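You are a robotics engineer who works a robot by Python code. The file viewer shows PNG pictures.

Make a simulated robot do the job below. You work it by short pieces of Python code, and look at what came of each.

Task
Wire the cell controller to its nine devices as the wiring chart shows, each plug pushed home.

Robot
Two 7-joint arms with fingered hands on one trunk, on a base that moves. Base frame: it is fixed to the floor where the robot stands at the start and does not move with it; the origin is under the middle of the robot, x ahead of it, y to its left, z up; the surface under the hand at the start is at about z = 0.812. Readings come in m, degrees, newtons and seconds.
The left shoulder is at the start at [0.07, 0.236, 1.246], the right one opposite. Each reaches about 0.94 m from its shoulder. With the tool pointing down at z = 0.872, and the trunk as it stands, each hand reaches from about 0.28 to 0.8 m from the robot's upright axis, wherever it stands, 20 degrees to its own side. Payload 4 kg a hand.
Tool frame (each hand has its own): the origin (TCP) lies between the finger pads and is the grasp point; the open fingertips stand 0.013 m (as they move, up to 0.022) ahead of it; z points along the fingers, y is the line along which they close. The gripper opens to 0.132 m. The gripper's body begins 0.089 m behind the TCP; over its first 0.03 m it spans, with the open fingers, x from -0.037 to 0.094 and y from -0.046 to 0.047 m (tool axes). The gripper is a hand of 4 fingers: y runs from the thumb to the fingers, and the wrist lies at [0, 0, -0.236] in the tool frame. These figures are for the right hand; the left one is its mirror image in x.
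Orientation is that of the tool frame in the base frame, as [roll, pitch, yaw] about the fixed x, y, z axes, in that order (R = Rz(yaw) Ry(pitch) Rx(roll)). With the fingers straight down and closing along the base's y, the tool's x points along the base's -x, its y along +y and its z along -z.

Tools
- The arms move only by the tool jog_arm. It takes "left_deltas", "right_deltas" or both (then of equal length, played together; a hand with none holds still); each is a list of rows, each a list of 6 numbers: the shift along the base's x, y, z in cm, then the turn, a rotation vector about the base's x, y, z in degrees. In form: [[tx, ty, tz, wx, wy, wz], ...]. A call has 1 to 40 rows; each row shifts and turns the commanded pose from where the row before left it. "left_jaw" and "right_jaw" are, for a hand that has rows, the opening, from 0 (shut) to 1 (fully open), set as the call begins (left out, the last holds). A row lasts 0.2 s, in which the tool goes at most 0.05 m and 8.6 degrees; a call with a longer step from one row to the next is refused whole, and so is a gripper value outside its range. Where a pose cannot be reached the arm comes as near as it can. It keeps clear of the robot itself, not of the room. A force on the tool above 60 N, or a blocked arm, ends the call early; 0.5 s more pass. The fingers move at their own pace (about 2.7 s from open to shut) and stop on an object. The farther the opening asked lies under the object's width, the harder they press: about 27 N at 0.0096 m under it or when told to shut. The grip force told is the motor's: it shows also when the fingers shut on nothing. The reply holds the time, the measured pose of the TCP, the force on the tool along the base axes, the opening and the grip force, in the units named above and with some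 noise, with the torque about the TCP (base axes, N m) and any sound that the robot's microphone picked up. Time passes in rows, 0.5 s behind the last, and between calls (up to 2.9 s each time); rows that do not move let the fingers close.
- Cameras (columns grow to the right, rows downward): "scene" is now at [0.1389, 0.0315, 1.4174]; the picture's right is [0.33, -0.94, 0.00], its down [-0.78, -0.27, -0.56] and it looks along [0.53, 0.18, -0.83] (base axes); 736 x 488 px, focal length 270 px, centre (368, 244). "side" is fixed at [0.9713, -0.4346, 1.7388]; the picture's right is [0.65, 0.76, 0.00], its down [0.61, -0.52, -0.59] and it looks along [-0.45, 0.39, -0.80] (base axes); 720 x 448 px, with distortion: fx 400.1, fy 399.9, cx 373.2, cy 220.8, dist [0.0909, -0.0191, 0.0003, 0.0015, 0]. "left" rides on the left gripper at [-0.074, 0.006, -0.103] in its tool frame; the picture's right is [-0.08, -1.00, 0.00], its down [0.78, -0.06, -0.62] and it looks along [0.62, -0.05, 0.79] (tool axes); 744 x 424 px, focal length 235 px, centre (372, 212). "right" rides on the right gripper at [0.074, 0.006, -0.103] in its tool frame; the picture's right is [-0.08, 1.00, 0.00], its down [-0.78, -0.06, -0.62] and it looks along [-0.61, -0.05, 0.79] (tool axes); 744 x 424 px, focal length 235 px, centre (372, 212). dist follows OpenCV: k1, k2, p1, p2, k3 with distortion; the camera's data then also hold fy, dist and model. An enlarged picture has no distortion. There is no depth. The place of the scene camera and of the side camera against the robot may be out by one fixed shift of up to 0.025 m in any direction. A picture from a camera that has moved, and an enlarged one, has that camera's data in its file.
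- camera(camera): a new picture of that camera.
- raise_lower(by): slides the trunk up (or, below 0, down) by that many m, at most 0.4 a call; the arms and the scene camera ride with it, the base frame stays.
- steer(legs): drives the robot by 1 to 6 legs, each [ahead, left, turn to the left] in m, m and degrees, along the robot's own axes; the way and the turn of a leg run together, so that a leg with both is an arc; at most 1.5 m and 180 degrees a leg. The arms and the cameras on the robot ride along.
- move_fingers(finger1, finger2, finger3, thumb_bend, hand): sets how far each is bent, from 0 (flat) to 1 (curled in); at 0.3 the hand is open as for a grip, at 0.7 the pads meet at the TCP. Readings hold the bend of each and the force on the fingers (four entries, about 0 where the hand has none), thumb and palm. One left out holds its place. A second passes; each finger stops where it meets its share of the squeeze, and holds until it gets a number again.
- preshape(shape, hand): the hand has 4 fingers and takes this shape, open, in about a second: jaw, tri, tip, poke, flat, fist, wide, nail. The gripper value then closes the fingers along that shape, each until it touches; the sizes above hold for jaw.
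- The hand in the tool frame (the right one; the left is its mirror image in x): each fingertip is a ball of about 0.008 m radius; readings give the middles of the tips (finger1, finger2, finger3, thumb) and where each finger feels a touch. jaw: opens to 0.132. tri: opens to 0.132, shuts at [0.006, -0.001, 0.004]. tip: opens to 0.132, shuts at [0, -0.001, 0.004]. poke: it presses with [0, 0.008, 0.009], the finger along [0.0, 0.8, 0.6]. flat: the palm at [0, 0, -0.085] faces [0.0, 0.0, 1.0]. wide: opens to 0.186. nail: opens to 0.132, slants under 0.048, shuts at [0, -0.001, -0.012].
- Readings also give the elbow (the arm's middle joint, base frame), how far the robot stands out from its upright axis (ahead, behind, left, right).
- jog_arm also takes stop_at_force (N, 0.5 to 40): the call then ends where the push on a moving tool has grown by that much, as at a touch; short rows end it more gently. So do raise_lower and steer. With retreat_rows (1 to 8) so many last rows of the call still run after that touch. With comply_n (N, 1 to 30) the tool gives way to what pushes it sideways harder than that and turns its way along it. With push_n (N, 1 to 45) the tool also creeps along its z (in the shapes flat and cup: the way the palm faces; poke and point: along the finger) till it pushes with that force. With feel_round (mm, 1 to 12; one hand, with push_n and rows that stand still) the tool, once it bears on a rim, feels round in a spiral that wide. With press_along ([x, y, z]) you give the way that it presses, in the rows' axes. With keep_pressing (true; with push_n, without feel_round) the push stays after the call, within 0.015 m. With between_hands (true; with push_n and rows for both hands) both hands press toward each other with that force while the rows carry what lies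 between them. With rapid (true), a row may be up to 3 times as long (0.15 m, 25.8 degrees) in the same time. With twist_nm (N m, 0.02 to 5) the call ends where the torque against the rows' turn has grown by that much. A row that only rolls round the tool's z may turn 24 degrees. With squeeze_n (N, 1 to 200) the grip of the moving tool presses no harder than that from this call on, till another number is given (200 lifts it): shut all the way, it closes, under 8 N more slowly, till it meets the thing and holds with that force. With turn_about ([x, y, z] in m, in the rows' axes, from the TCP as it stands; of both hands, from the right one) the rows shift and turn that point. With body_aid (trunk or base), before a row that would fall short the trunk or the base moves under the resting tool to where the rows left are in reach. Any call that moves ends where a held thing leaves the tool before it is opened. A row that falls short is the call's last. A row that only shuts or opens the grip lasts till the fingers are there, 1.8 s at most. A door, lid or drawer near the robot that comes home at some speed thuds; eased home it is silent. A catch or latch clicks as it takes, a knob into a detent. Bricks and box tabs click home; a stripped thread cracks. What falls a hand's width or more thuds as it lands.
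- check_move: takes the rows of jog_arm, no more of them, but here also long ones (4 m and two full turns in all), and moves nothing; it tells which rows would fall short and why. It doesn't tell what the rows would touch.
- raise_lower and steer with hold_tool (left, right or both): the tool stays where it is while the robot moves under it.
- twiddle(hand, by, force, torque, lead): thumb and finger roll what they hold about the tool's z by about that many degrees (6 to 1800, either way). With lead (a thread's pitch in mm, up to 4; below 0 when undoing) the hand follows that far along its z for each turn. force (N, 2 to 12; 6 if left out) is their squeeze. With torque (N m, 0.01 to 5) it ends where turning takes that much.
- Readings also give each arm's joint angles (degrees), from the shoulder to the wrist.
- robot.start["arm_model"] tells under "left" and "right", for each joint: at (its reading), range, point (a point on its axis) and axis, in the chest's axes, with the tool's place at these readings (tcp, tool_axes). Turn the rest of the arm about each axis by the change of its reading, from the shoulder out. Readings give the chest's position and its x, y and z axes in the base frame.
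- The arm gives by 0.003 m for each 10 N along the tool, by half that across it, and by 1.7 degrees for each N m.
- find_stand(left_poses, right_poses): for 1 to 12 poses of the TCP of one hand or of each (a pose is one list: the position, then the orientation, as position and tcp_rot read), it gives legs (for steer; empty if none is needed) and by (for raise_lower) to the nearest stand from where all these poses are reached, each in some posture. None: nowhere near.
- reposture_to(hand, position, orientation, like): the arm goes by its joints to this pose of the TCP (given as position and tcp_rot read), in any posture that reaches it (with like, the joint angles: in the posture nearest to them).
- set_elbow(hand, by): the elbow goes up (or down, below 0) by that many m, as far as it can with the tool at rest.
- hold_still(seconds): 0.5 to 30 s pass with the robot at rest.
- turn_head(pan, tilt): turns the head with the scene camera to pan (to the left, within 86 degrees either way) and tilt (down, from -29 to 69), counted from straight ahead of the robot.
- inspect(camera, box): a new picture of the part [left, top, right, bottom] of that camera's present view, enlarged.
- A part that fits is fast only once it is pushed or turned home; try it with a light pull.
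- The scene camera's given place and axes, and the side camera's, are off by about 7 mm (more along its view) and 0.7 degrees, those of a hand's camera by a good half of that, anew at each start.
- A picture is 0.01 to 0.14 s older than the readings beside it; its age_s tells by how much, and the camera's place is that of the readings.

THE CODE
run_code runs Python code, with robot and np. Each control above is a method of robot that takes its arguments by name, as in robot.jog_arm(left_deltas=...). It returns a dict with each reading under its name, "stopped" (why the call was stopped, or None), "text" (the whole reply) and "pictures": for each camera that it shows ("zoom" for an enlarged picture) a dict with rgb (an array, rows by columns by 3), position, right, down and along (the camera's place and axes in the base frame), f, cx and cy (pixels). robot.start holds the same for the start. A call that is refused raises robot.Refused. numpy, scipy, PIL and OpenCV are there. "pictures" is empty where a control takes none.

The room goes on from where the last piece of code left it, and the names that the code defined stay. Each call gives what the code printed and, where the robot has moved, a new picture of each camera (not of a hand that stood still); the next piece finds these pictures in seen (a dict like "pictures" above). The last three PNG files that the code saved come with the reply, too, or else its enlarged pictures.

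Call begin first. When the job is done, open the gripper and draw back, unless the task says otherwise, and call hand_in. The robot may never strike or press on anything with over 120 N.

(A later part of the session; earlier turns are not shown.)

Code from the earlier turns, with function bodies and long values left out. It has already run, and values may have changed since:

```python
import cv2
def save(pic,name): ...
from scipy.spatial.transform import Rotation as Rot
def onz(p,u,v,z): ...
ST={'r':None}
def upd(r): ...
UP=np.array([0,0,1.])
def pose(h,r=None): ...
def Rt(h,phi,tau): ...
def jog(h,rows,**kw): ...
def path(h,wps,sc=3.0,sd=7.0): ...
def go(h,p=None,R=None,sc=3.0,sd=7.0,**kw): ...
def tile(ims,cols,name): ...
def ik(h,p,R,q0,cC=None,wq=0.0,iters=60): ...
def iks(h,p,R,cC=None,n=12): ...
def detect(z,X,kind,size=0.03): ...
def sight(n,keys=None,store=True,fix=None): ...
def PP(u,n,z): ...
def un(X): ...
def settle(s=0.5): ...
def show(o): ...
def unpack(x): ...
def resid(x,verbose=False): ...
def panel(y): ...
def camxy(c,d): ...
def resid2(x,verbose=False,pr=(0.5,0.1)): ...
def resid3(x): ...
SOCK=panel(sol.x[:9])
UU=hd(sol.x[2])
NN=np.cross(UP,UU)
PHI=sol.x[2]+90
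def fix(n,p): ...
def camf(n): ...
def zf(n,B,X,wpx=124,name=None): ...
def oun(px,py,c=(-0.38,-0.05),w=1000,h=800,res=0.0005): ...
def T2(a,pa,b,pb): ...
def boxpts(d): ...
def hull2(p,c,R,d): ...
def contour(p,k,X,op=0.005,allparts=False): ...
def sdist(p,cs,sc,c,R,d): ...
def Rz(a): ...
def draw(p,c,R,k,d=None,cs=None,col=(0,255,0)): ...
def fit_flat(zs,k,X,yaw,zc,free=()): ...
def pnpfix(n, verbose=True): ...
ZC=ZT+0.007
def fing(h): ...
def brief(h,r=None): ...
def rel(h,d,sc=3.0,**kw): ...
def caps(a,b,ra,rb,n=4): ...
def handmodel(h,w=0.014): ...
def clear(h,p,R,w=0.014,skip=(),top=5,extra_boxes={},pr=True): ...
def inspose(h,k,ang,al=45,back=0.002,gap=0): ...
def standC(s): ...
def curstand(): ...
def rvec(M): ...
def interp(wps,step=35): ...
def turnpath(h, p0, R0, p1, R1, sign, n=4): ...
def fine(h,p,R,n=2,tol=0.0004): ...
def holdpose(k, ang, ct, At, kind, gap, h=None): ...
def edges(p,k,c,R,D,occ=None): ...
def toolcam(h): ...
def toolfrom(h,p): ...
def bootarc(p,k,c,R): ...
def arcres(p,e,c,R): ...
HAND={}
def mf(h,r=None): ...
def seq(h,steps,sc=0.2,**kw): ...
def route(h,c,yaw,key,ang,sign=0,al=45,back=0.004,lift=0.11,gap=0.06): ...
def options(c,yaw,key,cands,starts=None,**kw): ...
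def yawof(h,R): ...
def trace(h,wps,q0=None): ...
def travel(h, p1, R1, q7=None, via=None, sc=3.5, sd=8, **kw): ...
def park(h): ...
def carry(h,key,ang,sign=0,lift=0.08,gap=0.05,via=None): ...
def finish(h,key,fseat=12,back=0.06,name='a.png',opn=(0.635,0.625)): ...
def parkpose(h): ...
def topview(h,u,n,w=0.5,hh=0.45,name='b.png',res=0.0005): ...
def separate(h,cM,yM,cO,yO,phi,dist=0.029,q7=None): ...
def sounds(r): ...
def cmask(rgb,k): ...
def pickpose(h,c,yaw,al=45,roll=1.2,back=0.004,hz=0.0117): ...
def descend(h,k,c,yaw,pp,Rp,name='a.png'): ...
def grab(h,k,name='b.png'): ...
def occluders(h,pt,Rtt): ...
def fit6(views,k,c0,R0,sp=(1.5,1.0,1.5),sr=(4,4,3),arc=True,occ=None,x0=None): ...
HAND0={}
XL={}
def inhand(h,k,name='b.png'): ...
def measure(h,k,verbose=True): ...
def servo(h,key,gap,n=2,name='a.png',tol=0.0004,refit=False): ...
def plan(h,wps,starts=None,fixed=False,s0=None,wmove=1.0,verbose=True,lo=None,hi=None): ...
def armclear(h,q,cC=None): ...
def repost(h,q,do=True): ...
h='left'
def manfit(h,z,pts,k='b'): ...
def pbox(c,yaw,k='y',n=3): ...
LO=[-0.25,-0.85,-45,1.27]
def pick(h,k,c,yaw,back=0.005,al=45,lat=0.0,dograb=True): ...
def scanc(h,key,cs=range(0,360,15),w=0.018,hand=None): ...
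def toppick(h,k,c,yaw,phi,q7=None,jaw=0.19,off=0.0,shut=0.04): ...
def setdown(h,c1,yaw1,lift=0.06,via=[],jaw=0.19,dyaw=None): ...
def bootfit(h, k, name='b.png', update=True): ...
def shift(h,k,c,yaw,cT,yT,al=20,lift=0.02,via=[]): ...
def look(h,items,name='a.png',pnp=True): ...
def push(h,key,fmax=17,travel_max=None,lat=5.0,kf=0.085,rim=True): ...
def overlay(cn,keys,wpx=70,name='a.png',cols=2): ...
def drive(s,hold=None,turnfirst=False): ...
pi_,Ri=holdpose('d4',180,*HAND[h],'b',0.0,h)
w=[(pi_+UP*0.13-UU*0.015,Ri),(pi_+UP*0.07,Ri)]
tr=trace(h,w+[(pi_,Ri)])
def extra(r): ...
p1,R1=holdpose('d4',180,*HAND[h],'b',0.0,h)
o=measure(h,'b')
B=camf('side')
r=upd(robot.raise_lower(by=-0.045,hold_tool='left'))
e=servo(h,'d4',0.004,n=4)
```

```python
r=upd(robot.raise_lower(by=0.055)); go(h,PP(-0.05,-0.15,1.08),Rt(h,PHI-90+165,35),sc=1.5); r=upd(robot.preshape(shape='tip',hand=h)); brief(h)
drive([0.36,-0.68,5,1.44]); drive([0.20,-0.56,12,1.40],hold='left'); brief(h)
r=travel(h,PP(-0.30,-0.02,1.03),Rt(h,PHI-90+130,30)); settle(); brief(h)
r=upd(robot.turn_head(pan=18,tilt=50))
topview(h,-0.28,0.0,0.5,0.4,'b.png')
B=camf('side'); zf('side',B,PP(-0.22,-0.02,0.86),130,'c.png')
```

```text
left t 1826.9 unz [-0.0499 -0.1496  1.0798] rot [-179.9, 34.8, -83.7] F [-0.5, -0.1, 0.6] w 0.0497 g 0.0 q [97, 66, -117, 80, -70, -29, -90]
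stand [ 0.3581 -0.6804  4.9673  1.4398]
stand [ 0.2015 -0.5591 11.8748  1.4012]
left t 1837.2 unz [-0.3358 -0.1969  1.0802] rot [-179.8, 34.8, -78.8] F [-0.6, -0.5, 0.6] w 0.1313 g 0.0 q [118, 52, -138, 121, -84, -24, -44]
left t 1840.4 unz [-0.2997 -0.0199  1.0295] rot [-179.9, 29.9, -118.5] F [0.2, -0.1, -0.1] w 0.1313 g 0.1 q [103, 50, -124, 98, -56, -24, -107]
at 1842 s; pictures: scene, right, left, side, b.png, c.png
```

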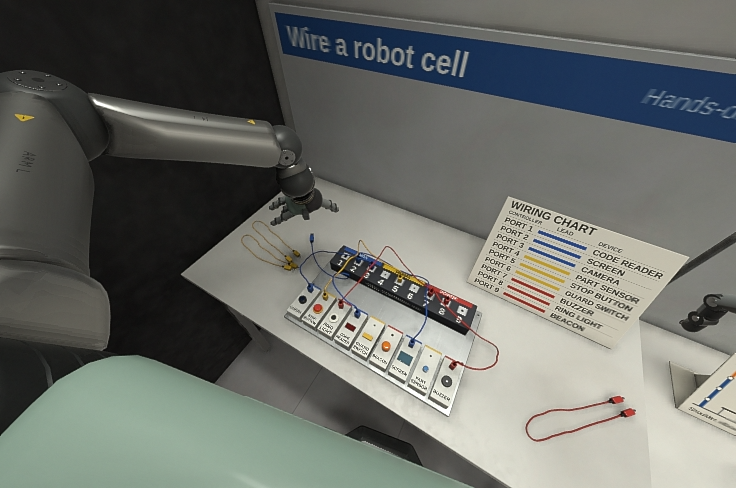

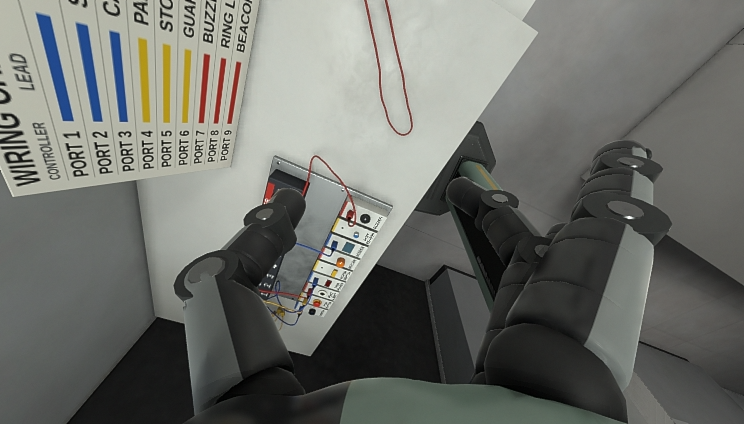

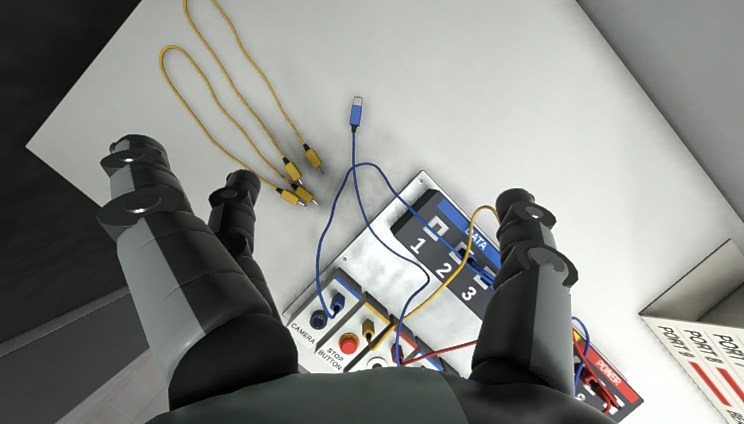

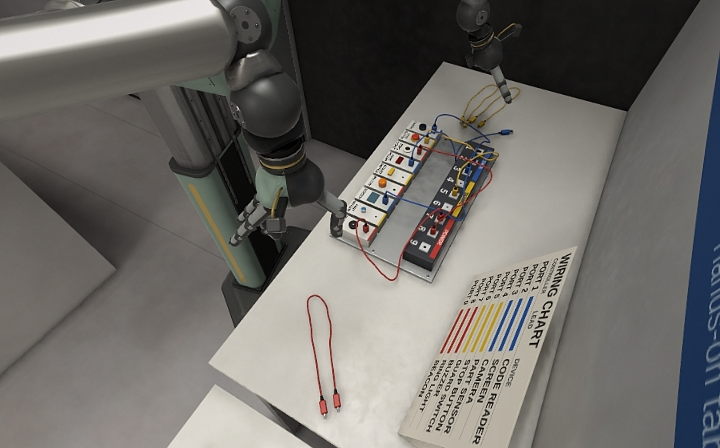

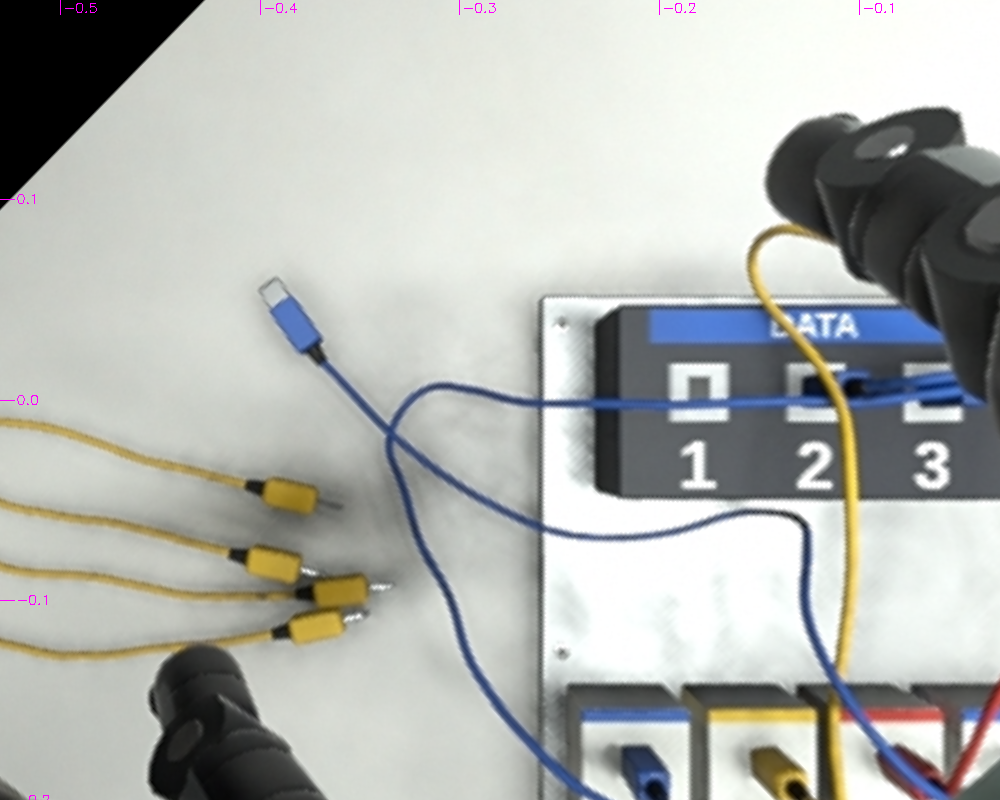

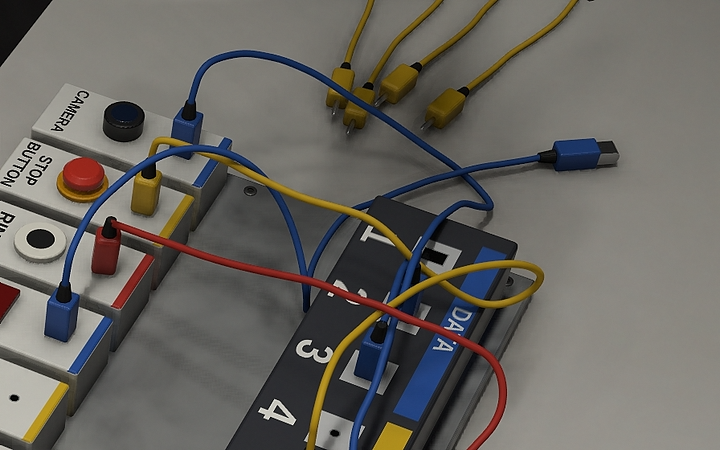

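```python
(c,yaw),=look(h,[('b',PP(-0.383,0.04,ZC),PHI-90+122)])
O=options(c,yaw,'p1',[('left',0,-1)],wmove=0.4,lo=LO,starts=[[50,30,-80,58,-19,-50,25],[80,40,-110,70,-40,-40,60],[30,20,-40,60,0,-50,-20]])
```

```text
b [-0.3811  0.0366  0.8073] yaw 56.1 panel 124.7 err 0.11
== left 0 -1
   pick plate/outer 13, plate/cam 26 | ins ctrl/ttip 8, ctrl/ftip 8, ctrl/fing 18, ctrl/thumb 19
   cost 0.3 stand [ 0.04 -0.59  8.01  1.28] margin 29 [79, 40, -118, 87, -36, -48, 65] [81, 34, -108, 57, -48, 48, 116]
   cost 0.3 stand [ 0.03 -0.58  3.58  1.32] margin 29 [74, 45, -118, 87, -31, -51, 63] [74, 41, -101, 60, -49, 42, 114]
at 1842 s; pictures: a.png
```

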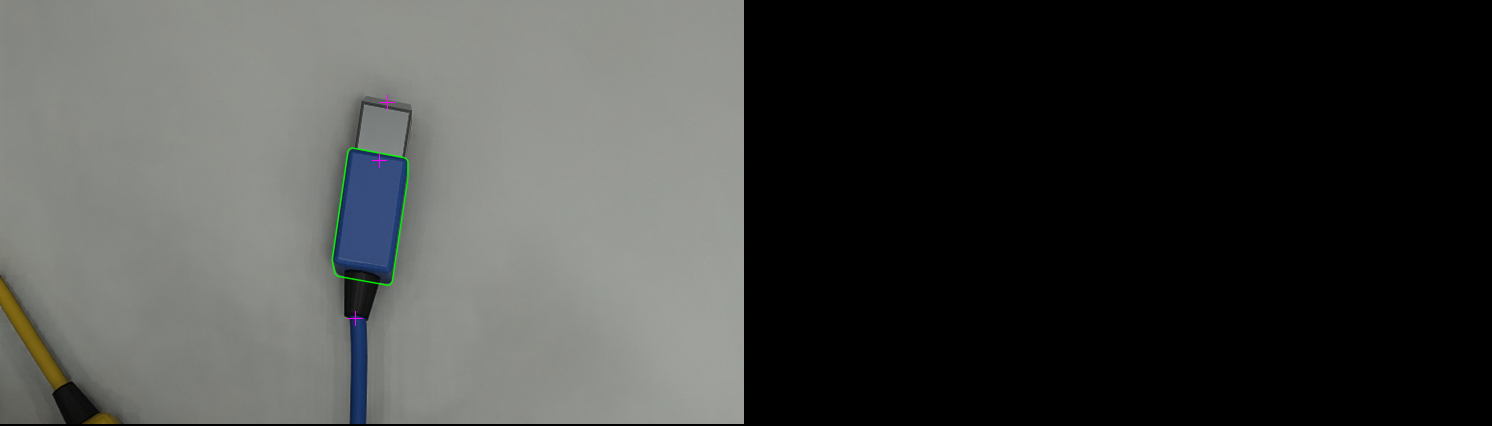

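```python
pp,Rp=pickpose(h,c,yaw,back=0.005)
r=travel(h,pp+UP*0.24,Rp,q7=60,jaw=0.18); brief(h)
drive([0.05,-0.58,5,1.33],hold='left'); r=upd(robot.turn_head(pan=18,tilt=48))
go(h,pp+UP*0.1,Rp,sc=2); brief(h)
ok=pick(h,'b',c,yaw)
```

```text
left t 1846.9 unz [-0.3762  0.0297  1.0555] rot [178.3, -44.8, 57.2] F [-0.1, -0.2, -0.7] w 0.0246 g 0.1 q [78, 62, -92, 92, -43, -39, 39]
stand [ 0.0511 -0.5809  5.1338  1.3325]
left t 1857.3 unz [-0.3758  0.0318  0.9147] rot [178.5, -45.1, 56.9] F [-0.2, -0.2, 0.2] w 0.0246 g 0.0 q [70, 54, -95, 97, -46, -55, 56]
b [-0.3806  0.0374  0.8073] yaw 56.8 panel 125.4 err 0.11
seen off [ 0.2  2.   0.6  0.1 -0.1 -0. ] lateral fix 1.3 height 20.7
   >> stopped in row 12 (left hand): the force on the tool changed by as much as was asked; the commanded pose now lies on the row's line, as far along as the tool got
touch dz mm 0.3
F [0.  0.5 2.2] [0.0, 0.0, 0.0, 0.1, 1.3, 0.0] [None, None, None, [-0.0059, -0.0244, 0.0136]]
ok True
tip w 0.0115 g 12.4 [[-0.0234, 0.0777, 0.0036], [0.0, 0.0099, 0.0047], [0.0231, 0.0777, 0.0044], [0.0004, -0.0157, 0.0026]] [0.26, 0.69, 0.26, 0.66] [0.1, 11.0, 0.0, 0.1, 11.0, 0.1]
tip w 0.0115 g 12.6 [[-0.0234, 0.0777, 0.0036], [0.0, 0.0099, 0.0047], [0.0231, 0.0777, 0.0044], [0.0004, -0.0157, 0.0026]] [0.26, 0.69, 0.26, 0.66] [0.0, 11.0, 0.1, 0.0, 11.0, 0.1]
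fingers w 0.1069 g 11.1 [[-0.0227, 0.104, -0.0125], [0.0, 0.0099, 0.0047], [0.0233, 0.1011, -0.0119], [0.0004, -0.0157, 0.0026]] [0.0, 0.69, 0.01, 0.66] [0.0, 11.0, 0.1, 0.1, 11.0, 0.0]
fit [-0.3  0.   0.6  0.2  1.   2. ] pinch in plug axes [-4.8 -0.2  4.1]
left t 1874.8 unz [-0.3764  0.0318  0.8433] rot [178.1, -45.2, 58.2] F [-0.4, -0.6, -0.3] w 0.1069 g 11.1 q [66, 50, -101, 89, -30, -54, 50]
at 1875 s; pictures: scene, right, left, side, c.png, a.png, b.png
```

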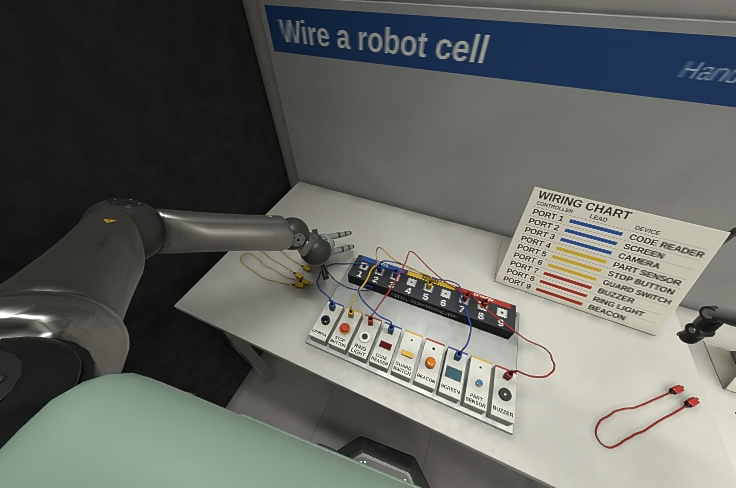

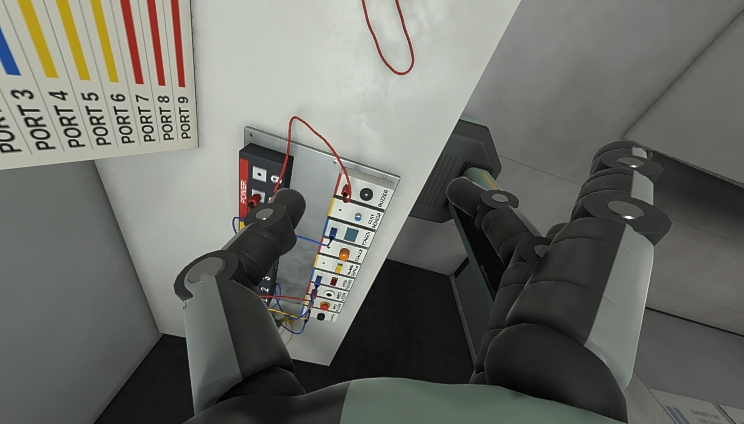

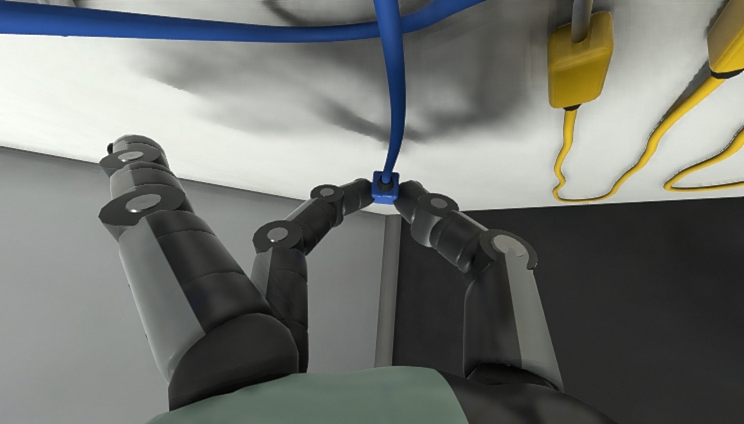

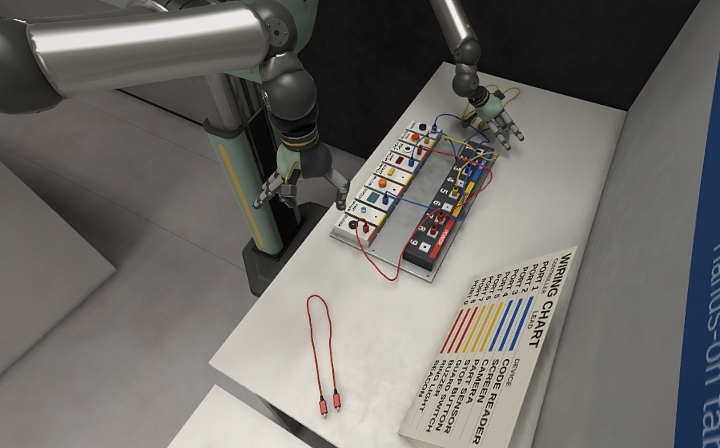

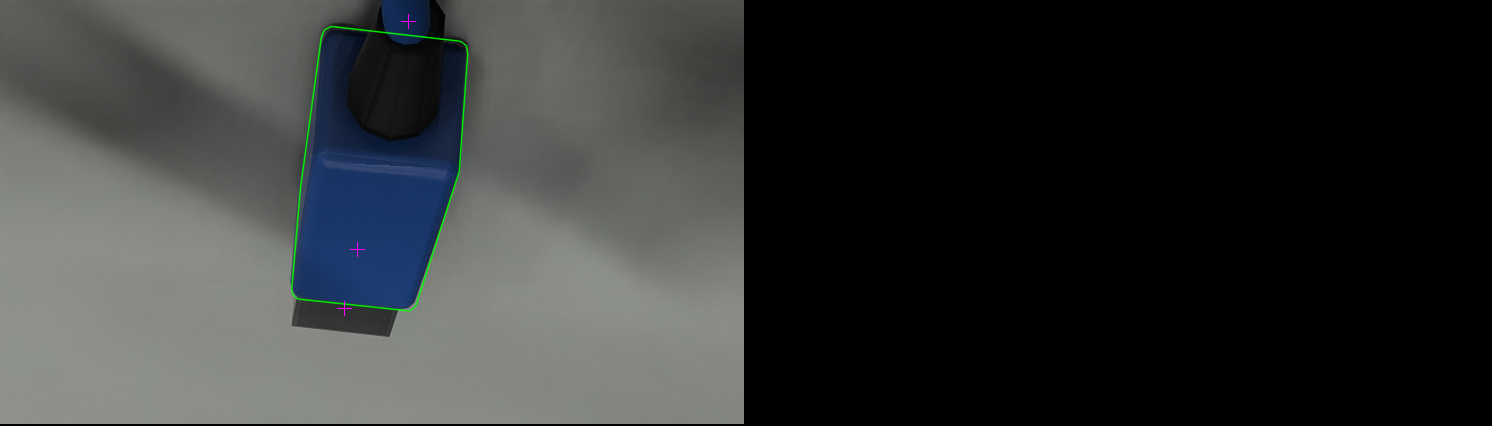

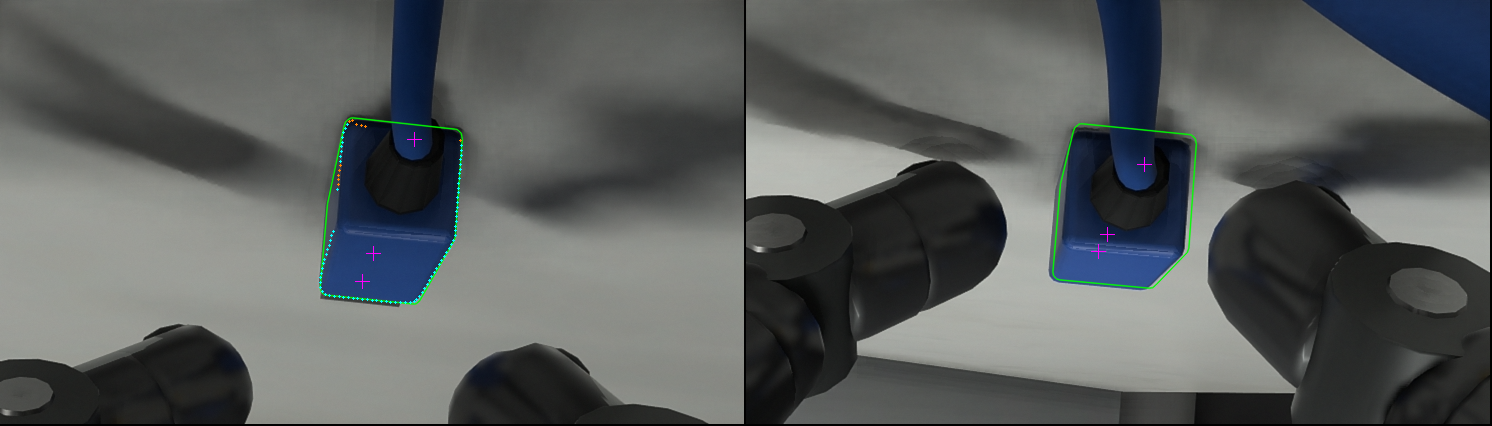

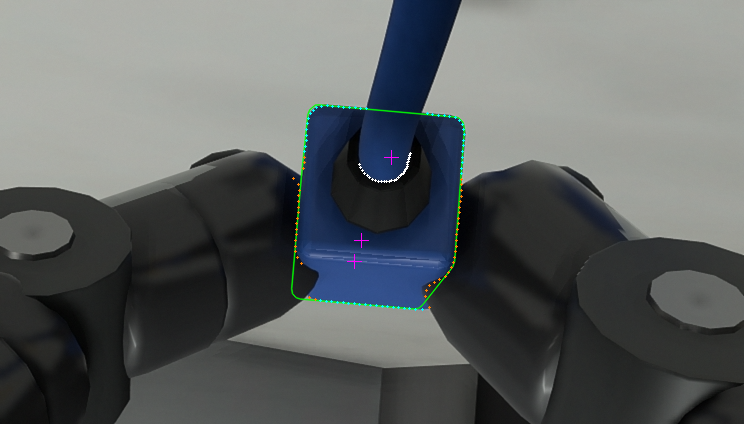

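```python
p0,R0=pose(h); pi_,Ri=holdpose('p1',0,*HAND[h],'b',0.0,h)
w=[(p0+UP*0.15,R0)]+turnpath(h,p0+UP*0.15,R0,PP(-0.29,0.04,1.03),Ri,-1,4)+[(PP(-0.265,0.025,0.97),Ri)]
tr=trace(h,w+[(pi_,Ri)]); print(max(t[1] for t in tr),min(t[2] for t in tr),tr[-1][0].round())
r=jog(h,path(h,w,sc=1.5,sd=5)); settle(1); brief(h); print(un(np.array(ST['r']['left_elbow'])))
XL[h]=None
o=measure(h,'b'); print(o[4].round(2)); bootfit(h,'b')
B=camf('side'); zf('side',B,PP(-0.22,-0.02,0.88),130,'c.png')
```

```text
5.515523785134963e-14 10.08558968074378 [ 71.  36. -94.  50. -60.  41.  99.]
left t 1884.3 unz [-0.2665  0.0255  0.969 ] rot [176.9, 44.1, 106.8] F [0.8, 0.7, -0.6] w 0.1069 g 10.8 q [84, 37, -106, 45, -66, 54, 96]
[-0.3976 -0.2586  1.2928]
[-0.16  0.16  0.41 -0.47 -5.15  0.37]
boot [-0.3   0.39 -0.13  1.15  2.11  1.71] axis [ 0.732 -0.071  0.678] n 66
at 1884 s; pictures: scene, left, side, b.png, c.png
```

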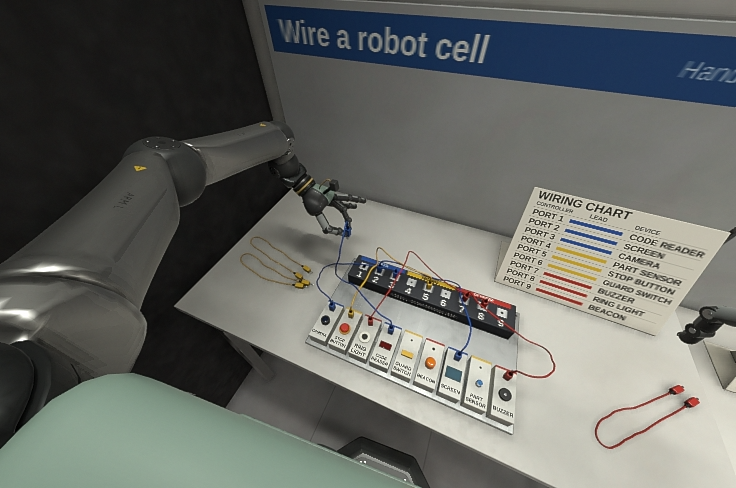

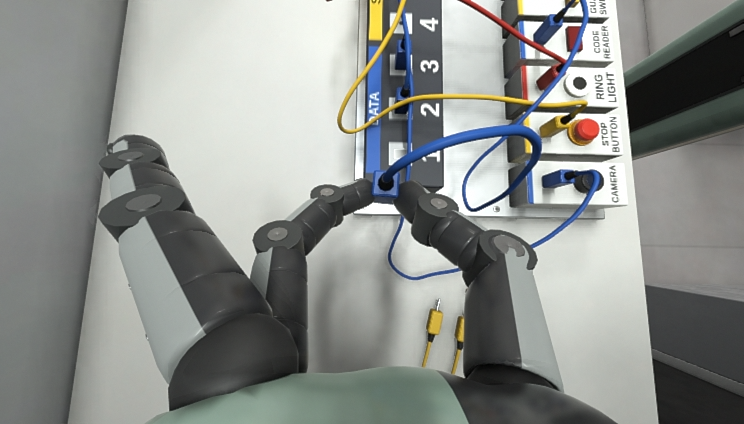

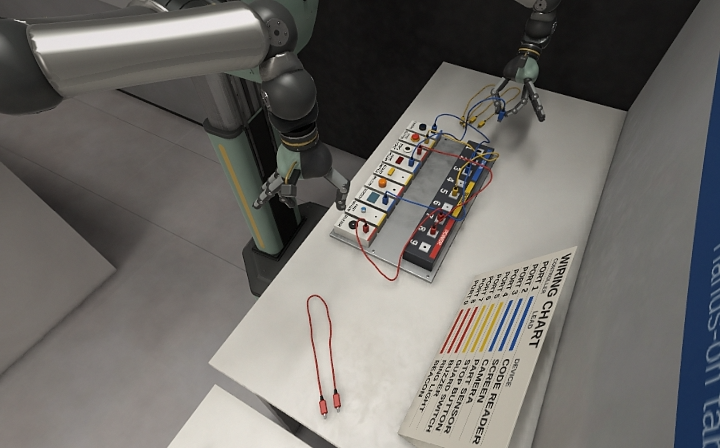

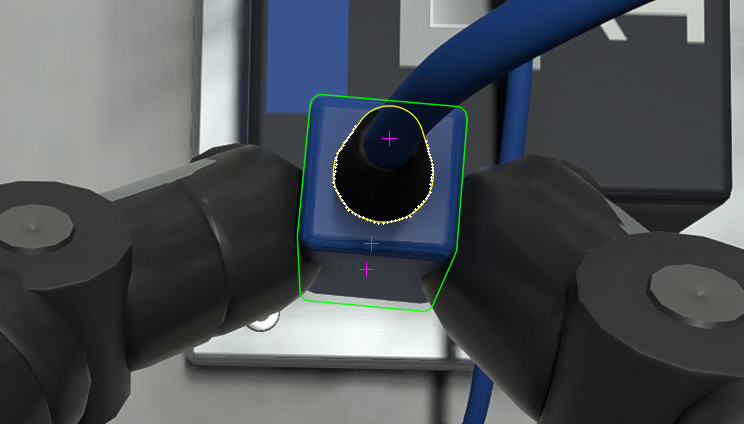

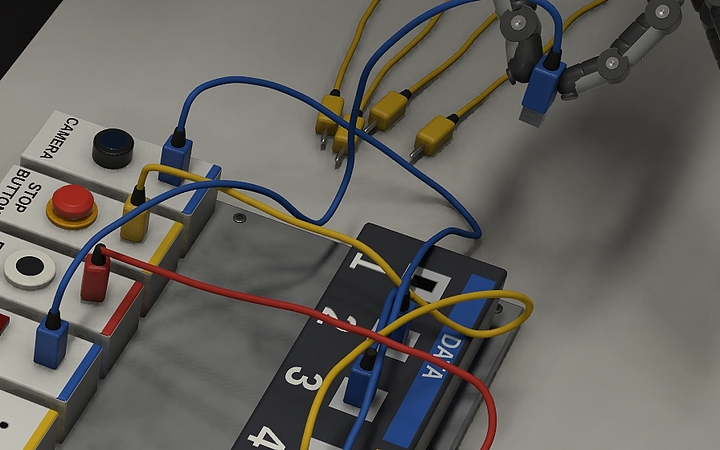

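```python
r=go(h,PP(-0.30,0.05,0.96),None,sc=1.0); settle(1)
B=camf(h); pt,Rtt=toolfrom(h,B); z=zf(h,B,pt+Rtt@HAND[h][0],100); TOOL=(pt,Rtt)
im=np.clip((z['rgb']/255.)**0.65*255,0,255).astype(np.uint8); save({'rgb':im},'a.png')
hsv=cv2.cvtColor(z['rgb'],cv2.COLOR_RGB2HSV); print(hsv[300:330:5,365])
SB_=62
def cmask(rgb,k):
    hsv=cv2.cvtColor(cv2.GaussianBlur(rgb,(0,0),1),cv2.COLOR_RGB2HSV).astype(int); H,S_,V=hsv[...,0],hsv[...,1],hsv[...,2]
    if k=='r': m=((H<10)|(H>166))&(S_>62)&(V>35)
    if k=='y': m=(H>14)&(H<33)&(S_>80)&(V>45)
    if k=='b': m=(H>100)&(H<125)&(S_>SB_)&(V>35)
    return m.astype(np.uint8)
SB_=40; XL[h]=None
o=measure(h,'b'); print(o[4].round(2),HAND[h][1][:,0].round(3)); save({'rgb':o[5]},'c.png'); bootfit(h,'b')
```

```text
[[107  54  66]
 [109  53  68]
 [112  55  70]
 [108  48  69]
 [105  13 117]
 [ 53   6 181]]
[ 0.03  0.2  -0.37 -0.71 -0.73 -0.24] [ 0.704 -0.031  0.709]
boot [-0.02 -0.05  0.02  0.44  0.07  0.44] axis [ 0.703 -0.038  0.71 ] n 66
at 1887 s; pictures: scene, left, side, a.png, c.png, b.png
```

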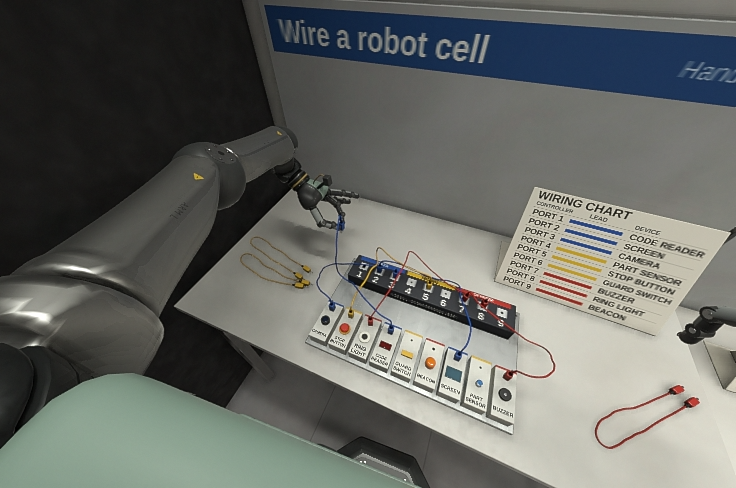

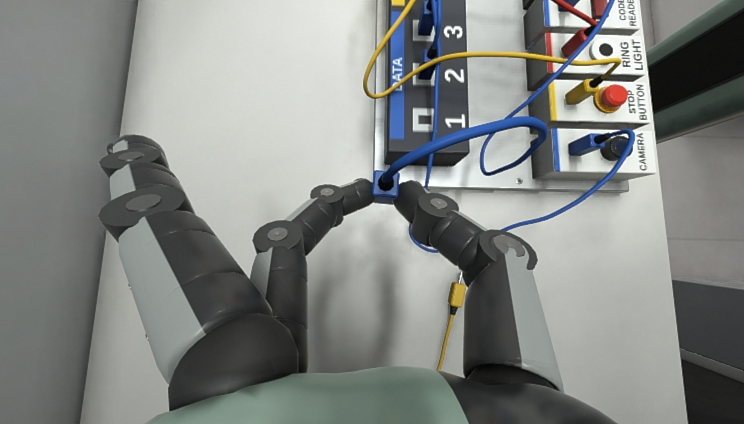

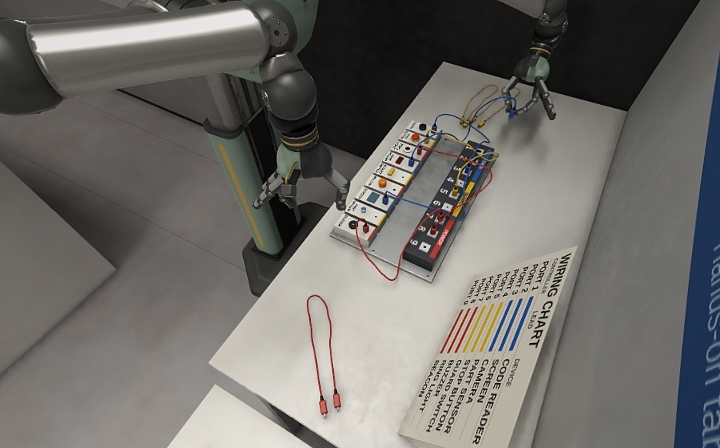

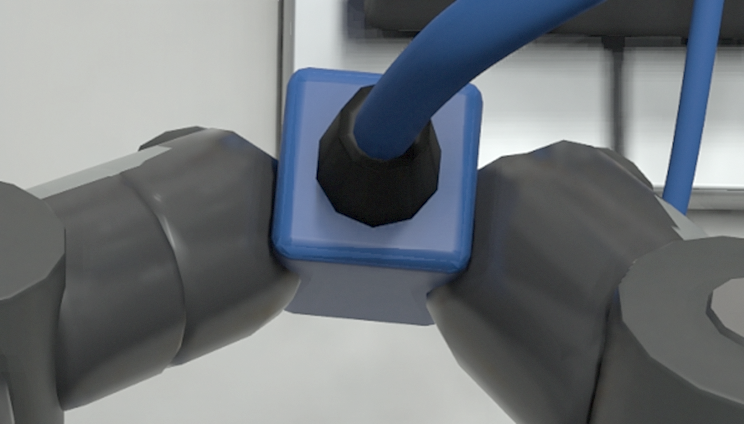

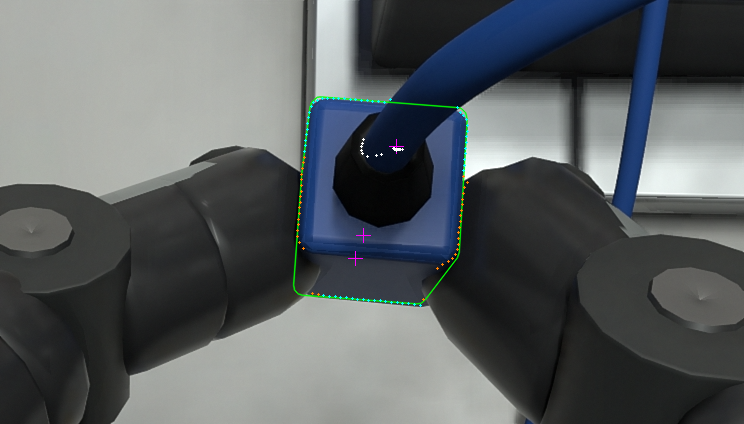

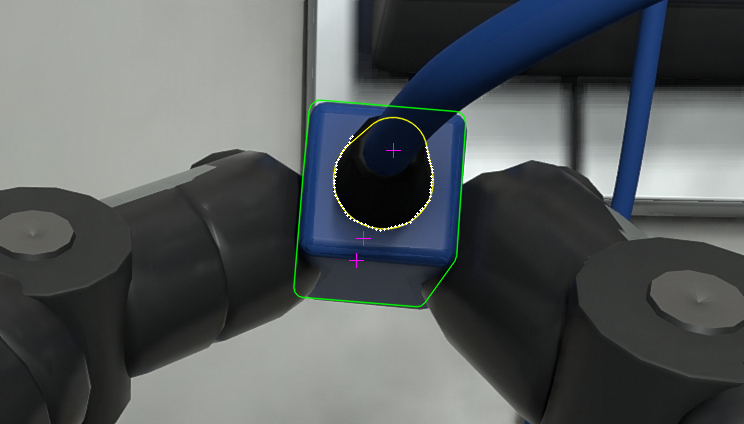

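```python
a=6.7
pts=[((-23,0,0),(387,128),(3,8)),((-13,-a,-a),(293,69),(3,3)),((-13,a,-a),(482,87),(3,3)),((-13,a,a),(467,272),(3,3)),((-13,-a,a),(273,257),(3,3)),((13,0,6.9),(358.5,319),(2,2)),((-13,0,0),(378,168),(2,4))]
save({'rgb':manfit(h,z,pts)},'b.png'); print(HAND[h][1].T.round(3)); HAND0[h]=HAND[h]
p1,R1=holdpose('p1',0,*HAND[h],'b',0.0,h)
# square the pinch line to the socket
y=(R1@HAND[h][1])[:,1]; tw=(np.degrees(np.arctan2(y@NN,y@UU))+45)%90-45; p1,R1=holdpose('p1',-tw,*HAND[h],'b',0.0,h); clear(h,p1,R1,0.016,skip=('p1',))
r=jog(h,path(h,[(p1+UP*0.075-UU*0.03+NN*0.012,R1),(p1+UP*0.06+NN*0.008,R1),(p1+UP*0.022+NN*0.007,R1)],sc=0.7,sd=3),stop_at_force=4); settle(); print(mf(h).round(1))
e=servo(h,'p1',0.005,n=3); brief(h)
B=camf('side'); zf('side',B,SOCK['p1']+UP*0.015,70,'c.png')
```

```text
man [0.01 0.46 0.19 0.73 0.76 1.93] [-0.4  0.9 -0.3 -0.1  0.  -0.6 -0.1  0.2  0.5 -0.5 -0.3  0.2  0.4  0.5]
[[ 0.693 -0.072  0.717]
 [-0.027 -0.997 -0.075]
 [ 0.72   0.033 -0.693]]
clear: ctrl/ttip 7.5, ctrl/ftip 10.3, ctrl/thumb 18.2, ctrl/fing 21.2, plug_p2/ttip 37.4
[ 0.1 -0.1 -0.2]
pts 0 fit [0. 0. 0. 0. 0. 0.] tip err mm [-0.25  4.78 11.63] tilt u,n [0.4 0.2] twist 0.2
pts 0 fit [0. 0. 0. 0. 0. 0.] tip err mm [-0.5   1.25  4.26] tilt u,n [-0.2 -0.1] twist 0.3
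pts 0 fit [0. 0. 0. 0. 0. 0.] tip err mm [-0.5  -0.32  3.23] tilt u,n [-0.2 -0.2] twist -0.3
pts 0 fit [0. 0. 0. 0. 0. 0.] tip err mm [ 0.95 -0.86  6.87] tilt u,n [ 0.3 -0. ] twist 0.2
left t 1898.5 unz [-0.2068  0.0007  0.8971] rot [174.3, 44.2, 109.5] F [-0.2, -0.6, -0.5] w 0.1069 g 10.7 q [67, 44, -84, 63, -58, 32, 105]
at 1898 s; pictures: scene, left, side, b.png, a.png, c.png
```

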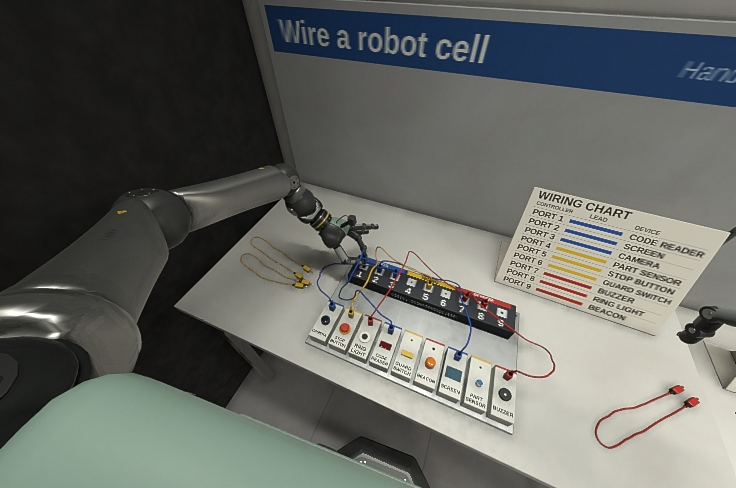

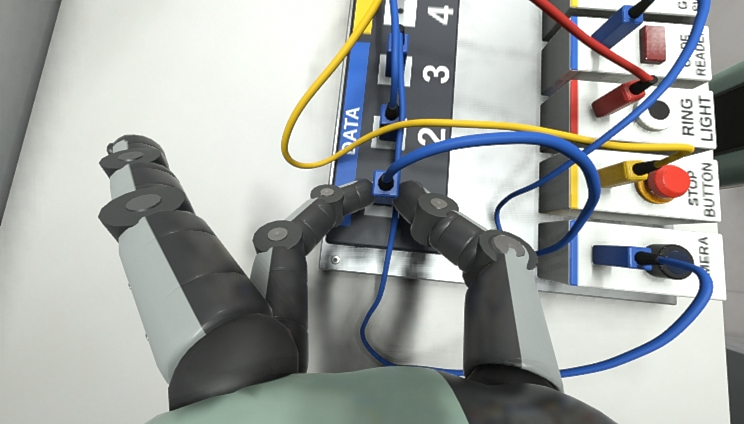

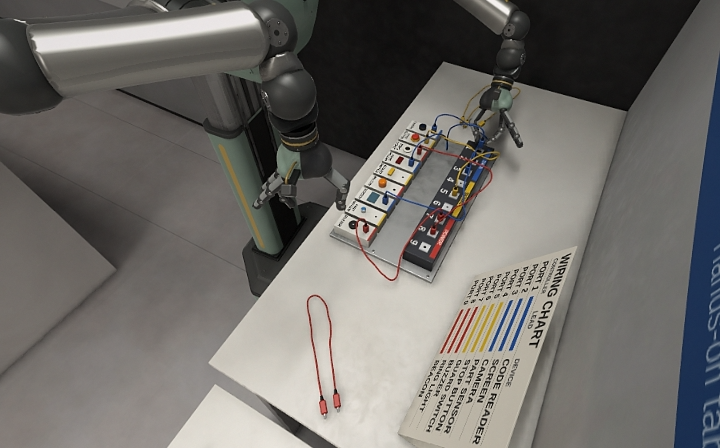

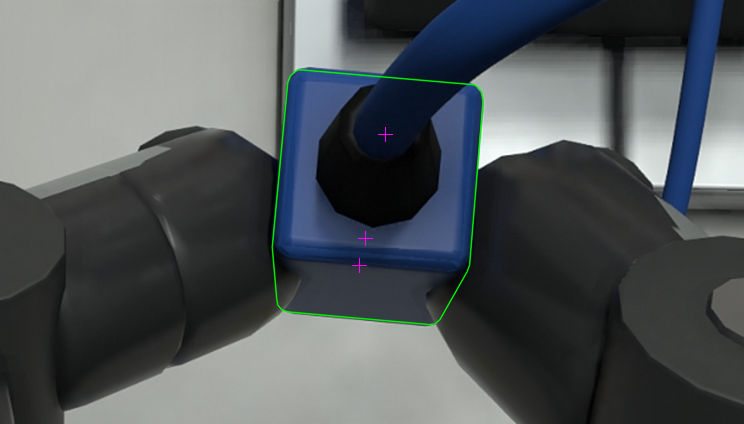

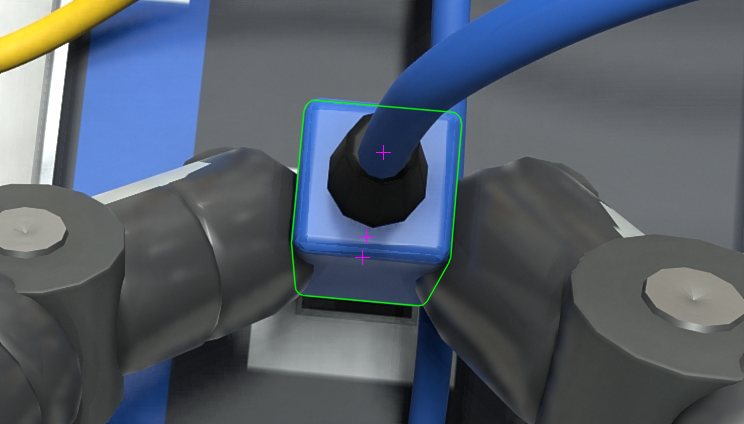

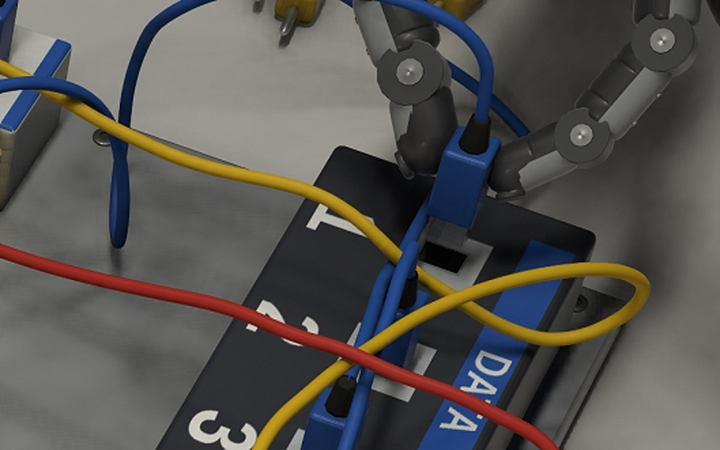

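```python
def pavg(h,n=3):
    P=[];Rs_=[]
    for j in range(n): settle(); a_,b_=pose(h); P.append(a_); Rs_.append(b_)
    return np.mean(P,0),Rot.from_matrix(Rs_).mean().as_matrix()
r=rel(h,NN*0.008,sc=0.2)
r=jog(h,[[0,0,-0.1,0,0,0]]*9,stop_at_force=2.0); p,R=pavg(h); ct,At=HAND[h]; tip=p+R@(ct+At[:,0]*0.026); print('tip',((un(tip)-un(SOCK['p1']))*1000).round(1),mf(h).round(1))
r=rel(h,UP*0.0018,sc=0.1)
r=rel(h,-NN*0.0075,sc=0.1,stop_at_force=3); settle()
B=camf(h); pt,Rtt=toolfrom(h,B); z=zf(h,B,pt+Rtt@ct,124); save({'rgb':draw(z,pt+Rtt@ct,Rtt@At,'b')},'a.png'); TOOL=(pt,Rtt)
B=camf('side'); zf('side',B,SOCK['p1']+UP*0.015,50,'c.png')
```

```text
>> stopped in row 9 (left hand): the force on the tool changed by as much as was asked; the commanded pose now lies on the row's line, as far along as the tool got
tip [-0.3  9.7 -1.7] [ 0.1 -0.3  0.3]
at 1907 s; pictures: scene, left, side, a.png, c.png
```

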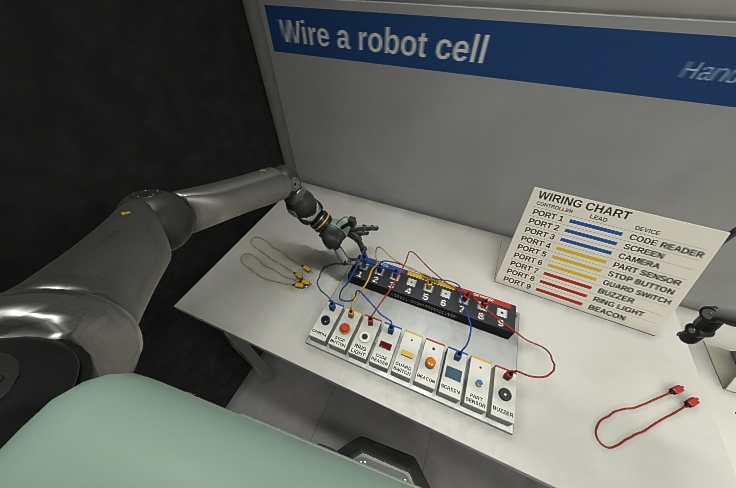

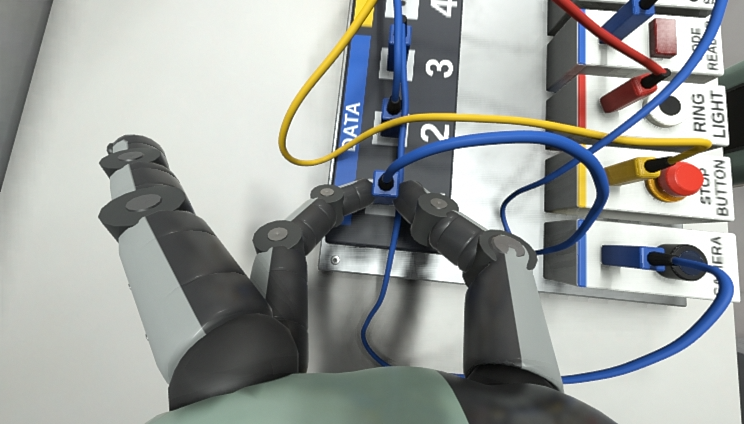

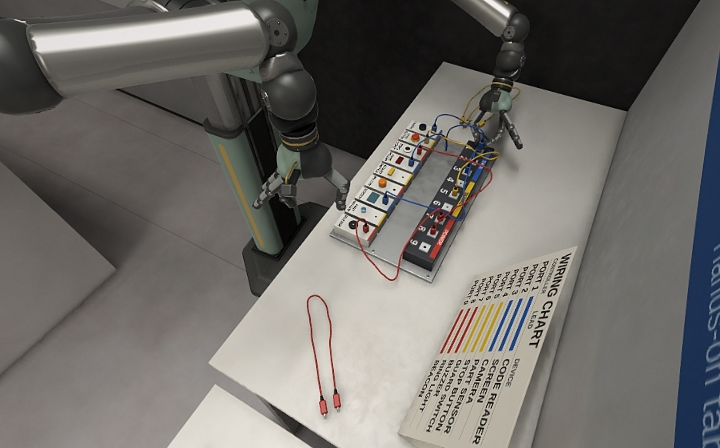

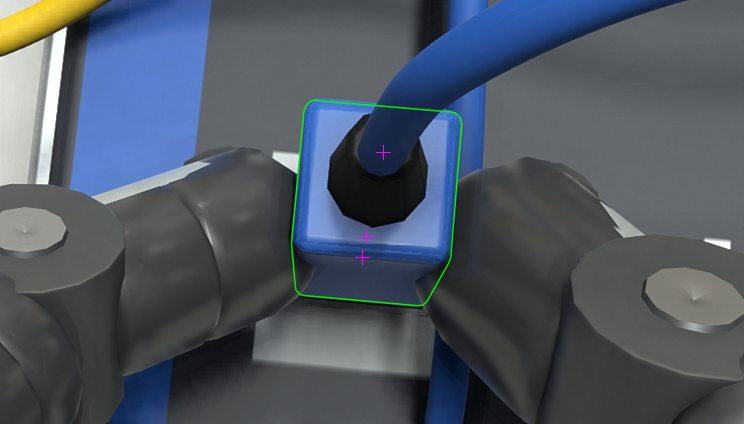

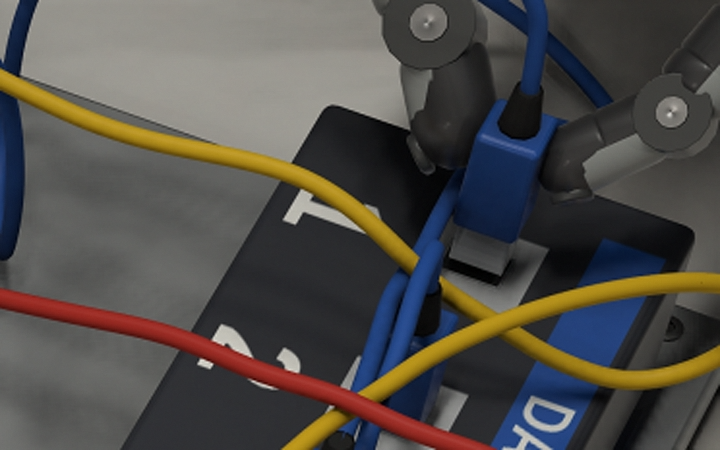

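```python
A_=[un(onz(z,u,v,0.8575))-un(SOCK['p1']) for u,v in((252,362),(273,151),(430,376))]; print([(x*1000).round(2) for x in A_])
pt,Rtt=TOOL; tip=pt+Rtt@(ct+At[:,0]*0.026); e=un(tip)-un(SOCK['p1']); print('tip',(e*1000).round(2),'tilt',np.degrees([(Rtt@At[:,0])@UU,(Rtt@At[:,0])@NN]).round(1))
```

```text
[array([-12.52,  12.73,   0.03]), array([12.  , 12.76,  0.03]), array([-12.18,  -7.45,   0.03])]
tip [ 0.61  1.4  -0.25] tilt [ 0.2 -0.1]
at 1907 s; pictures: none, as the robot has not moved
```

```python
r=rel(h,-UU*0.0009-NN*0.0009,sc=0.07); settle()
ok=push(h,'p1',rim=False,travel_max=24); print(ok); brief(h)
B=camf('side'); zf('side',B,SOCK['p1']+UP*0.015,50,'c.png')
```

```text
>> heard: snap
2.0/3.6:(r-0.3,f-0.1,0.0) 4.0/4.2:(r-0.4,f0.4,0.0) 6.0/5.5:(r-0.6,f-0.6,2.4) 7.3/5.0:(r0.1,f-0.5,3.4) 8.6/5.4:(r0.4,f-0.6,4.0) 9.9/8.0:(r0.2,f-0.7,3.4) 11.2/9.2:(r-0.3,f-0.4,4.0) 12.5/10.8:(r0.4,f-0.9,6.3) 13.8/11.3:(r-0.0,f-1.1,7.2) 15.1/11.6:(r0.3,f-1.0,9.3) 16.4/11.6:(r0.4,f-1.6,10.5) 17.7/11.8:(r0.7,f-1.4,11.5) 19.0/14.3:(r0.7,f-0.8,9.7)
fingers w 0.107 g 12.5 [[-0.0227, 0.104, -0.0125], [0.0004, 0.0107, 0.0051], [0.0233, 0.1011, -0.0119], [0.0001, -0.0145, 0.0026]] [0.0, 0.69, 0.01, 0.65] [0.1, 11.9, 0.0, 0.0, 13.0, 0.1]
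True
left t 1923.3 unz [-0.2082  0.0022  0.8778] rot [174.1, 44.4, 109.5] F [-0.7, 0.6, 9.5] w 0.107 g 12.5 q [66, 41, -84, 59, -58, 33, 103]
at 1923 s; pictures: scene, left, side, c.png
```

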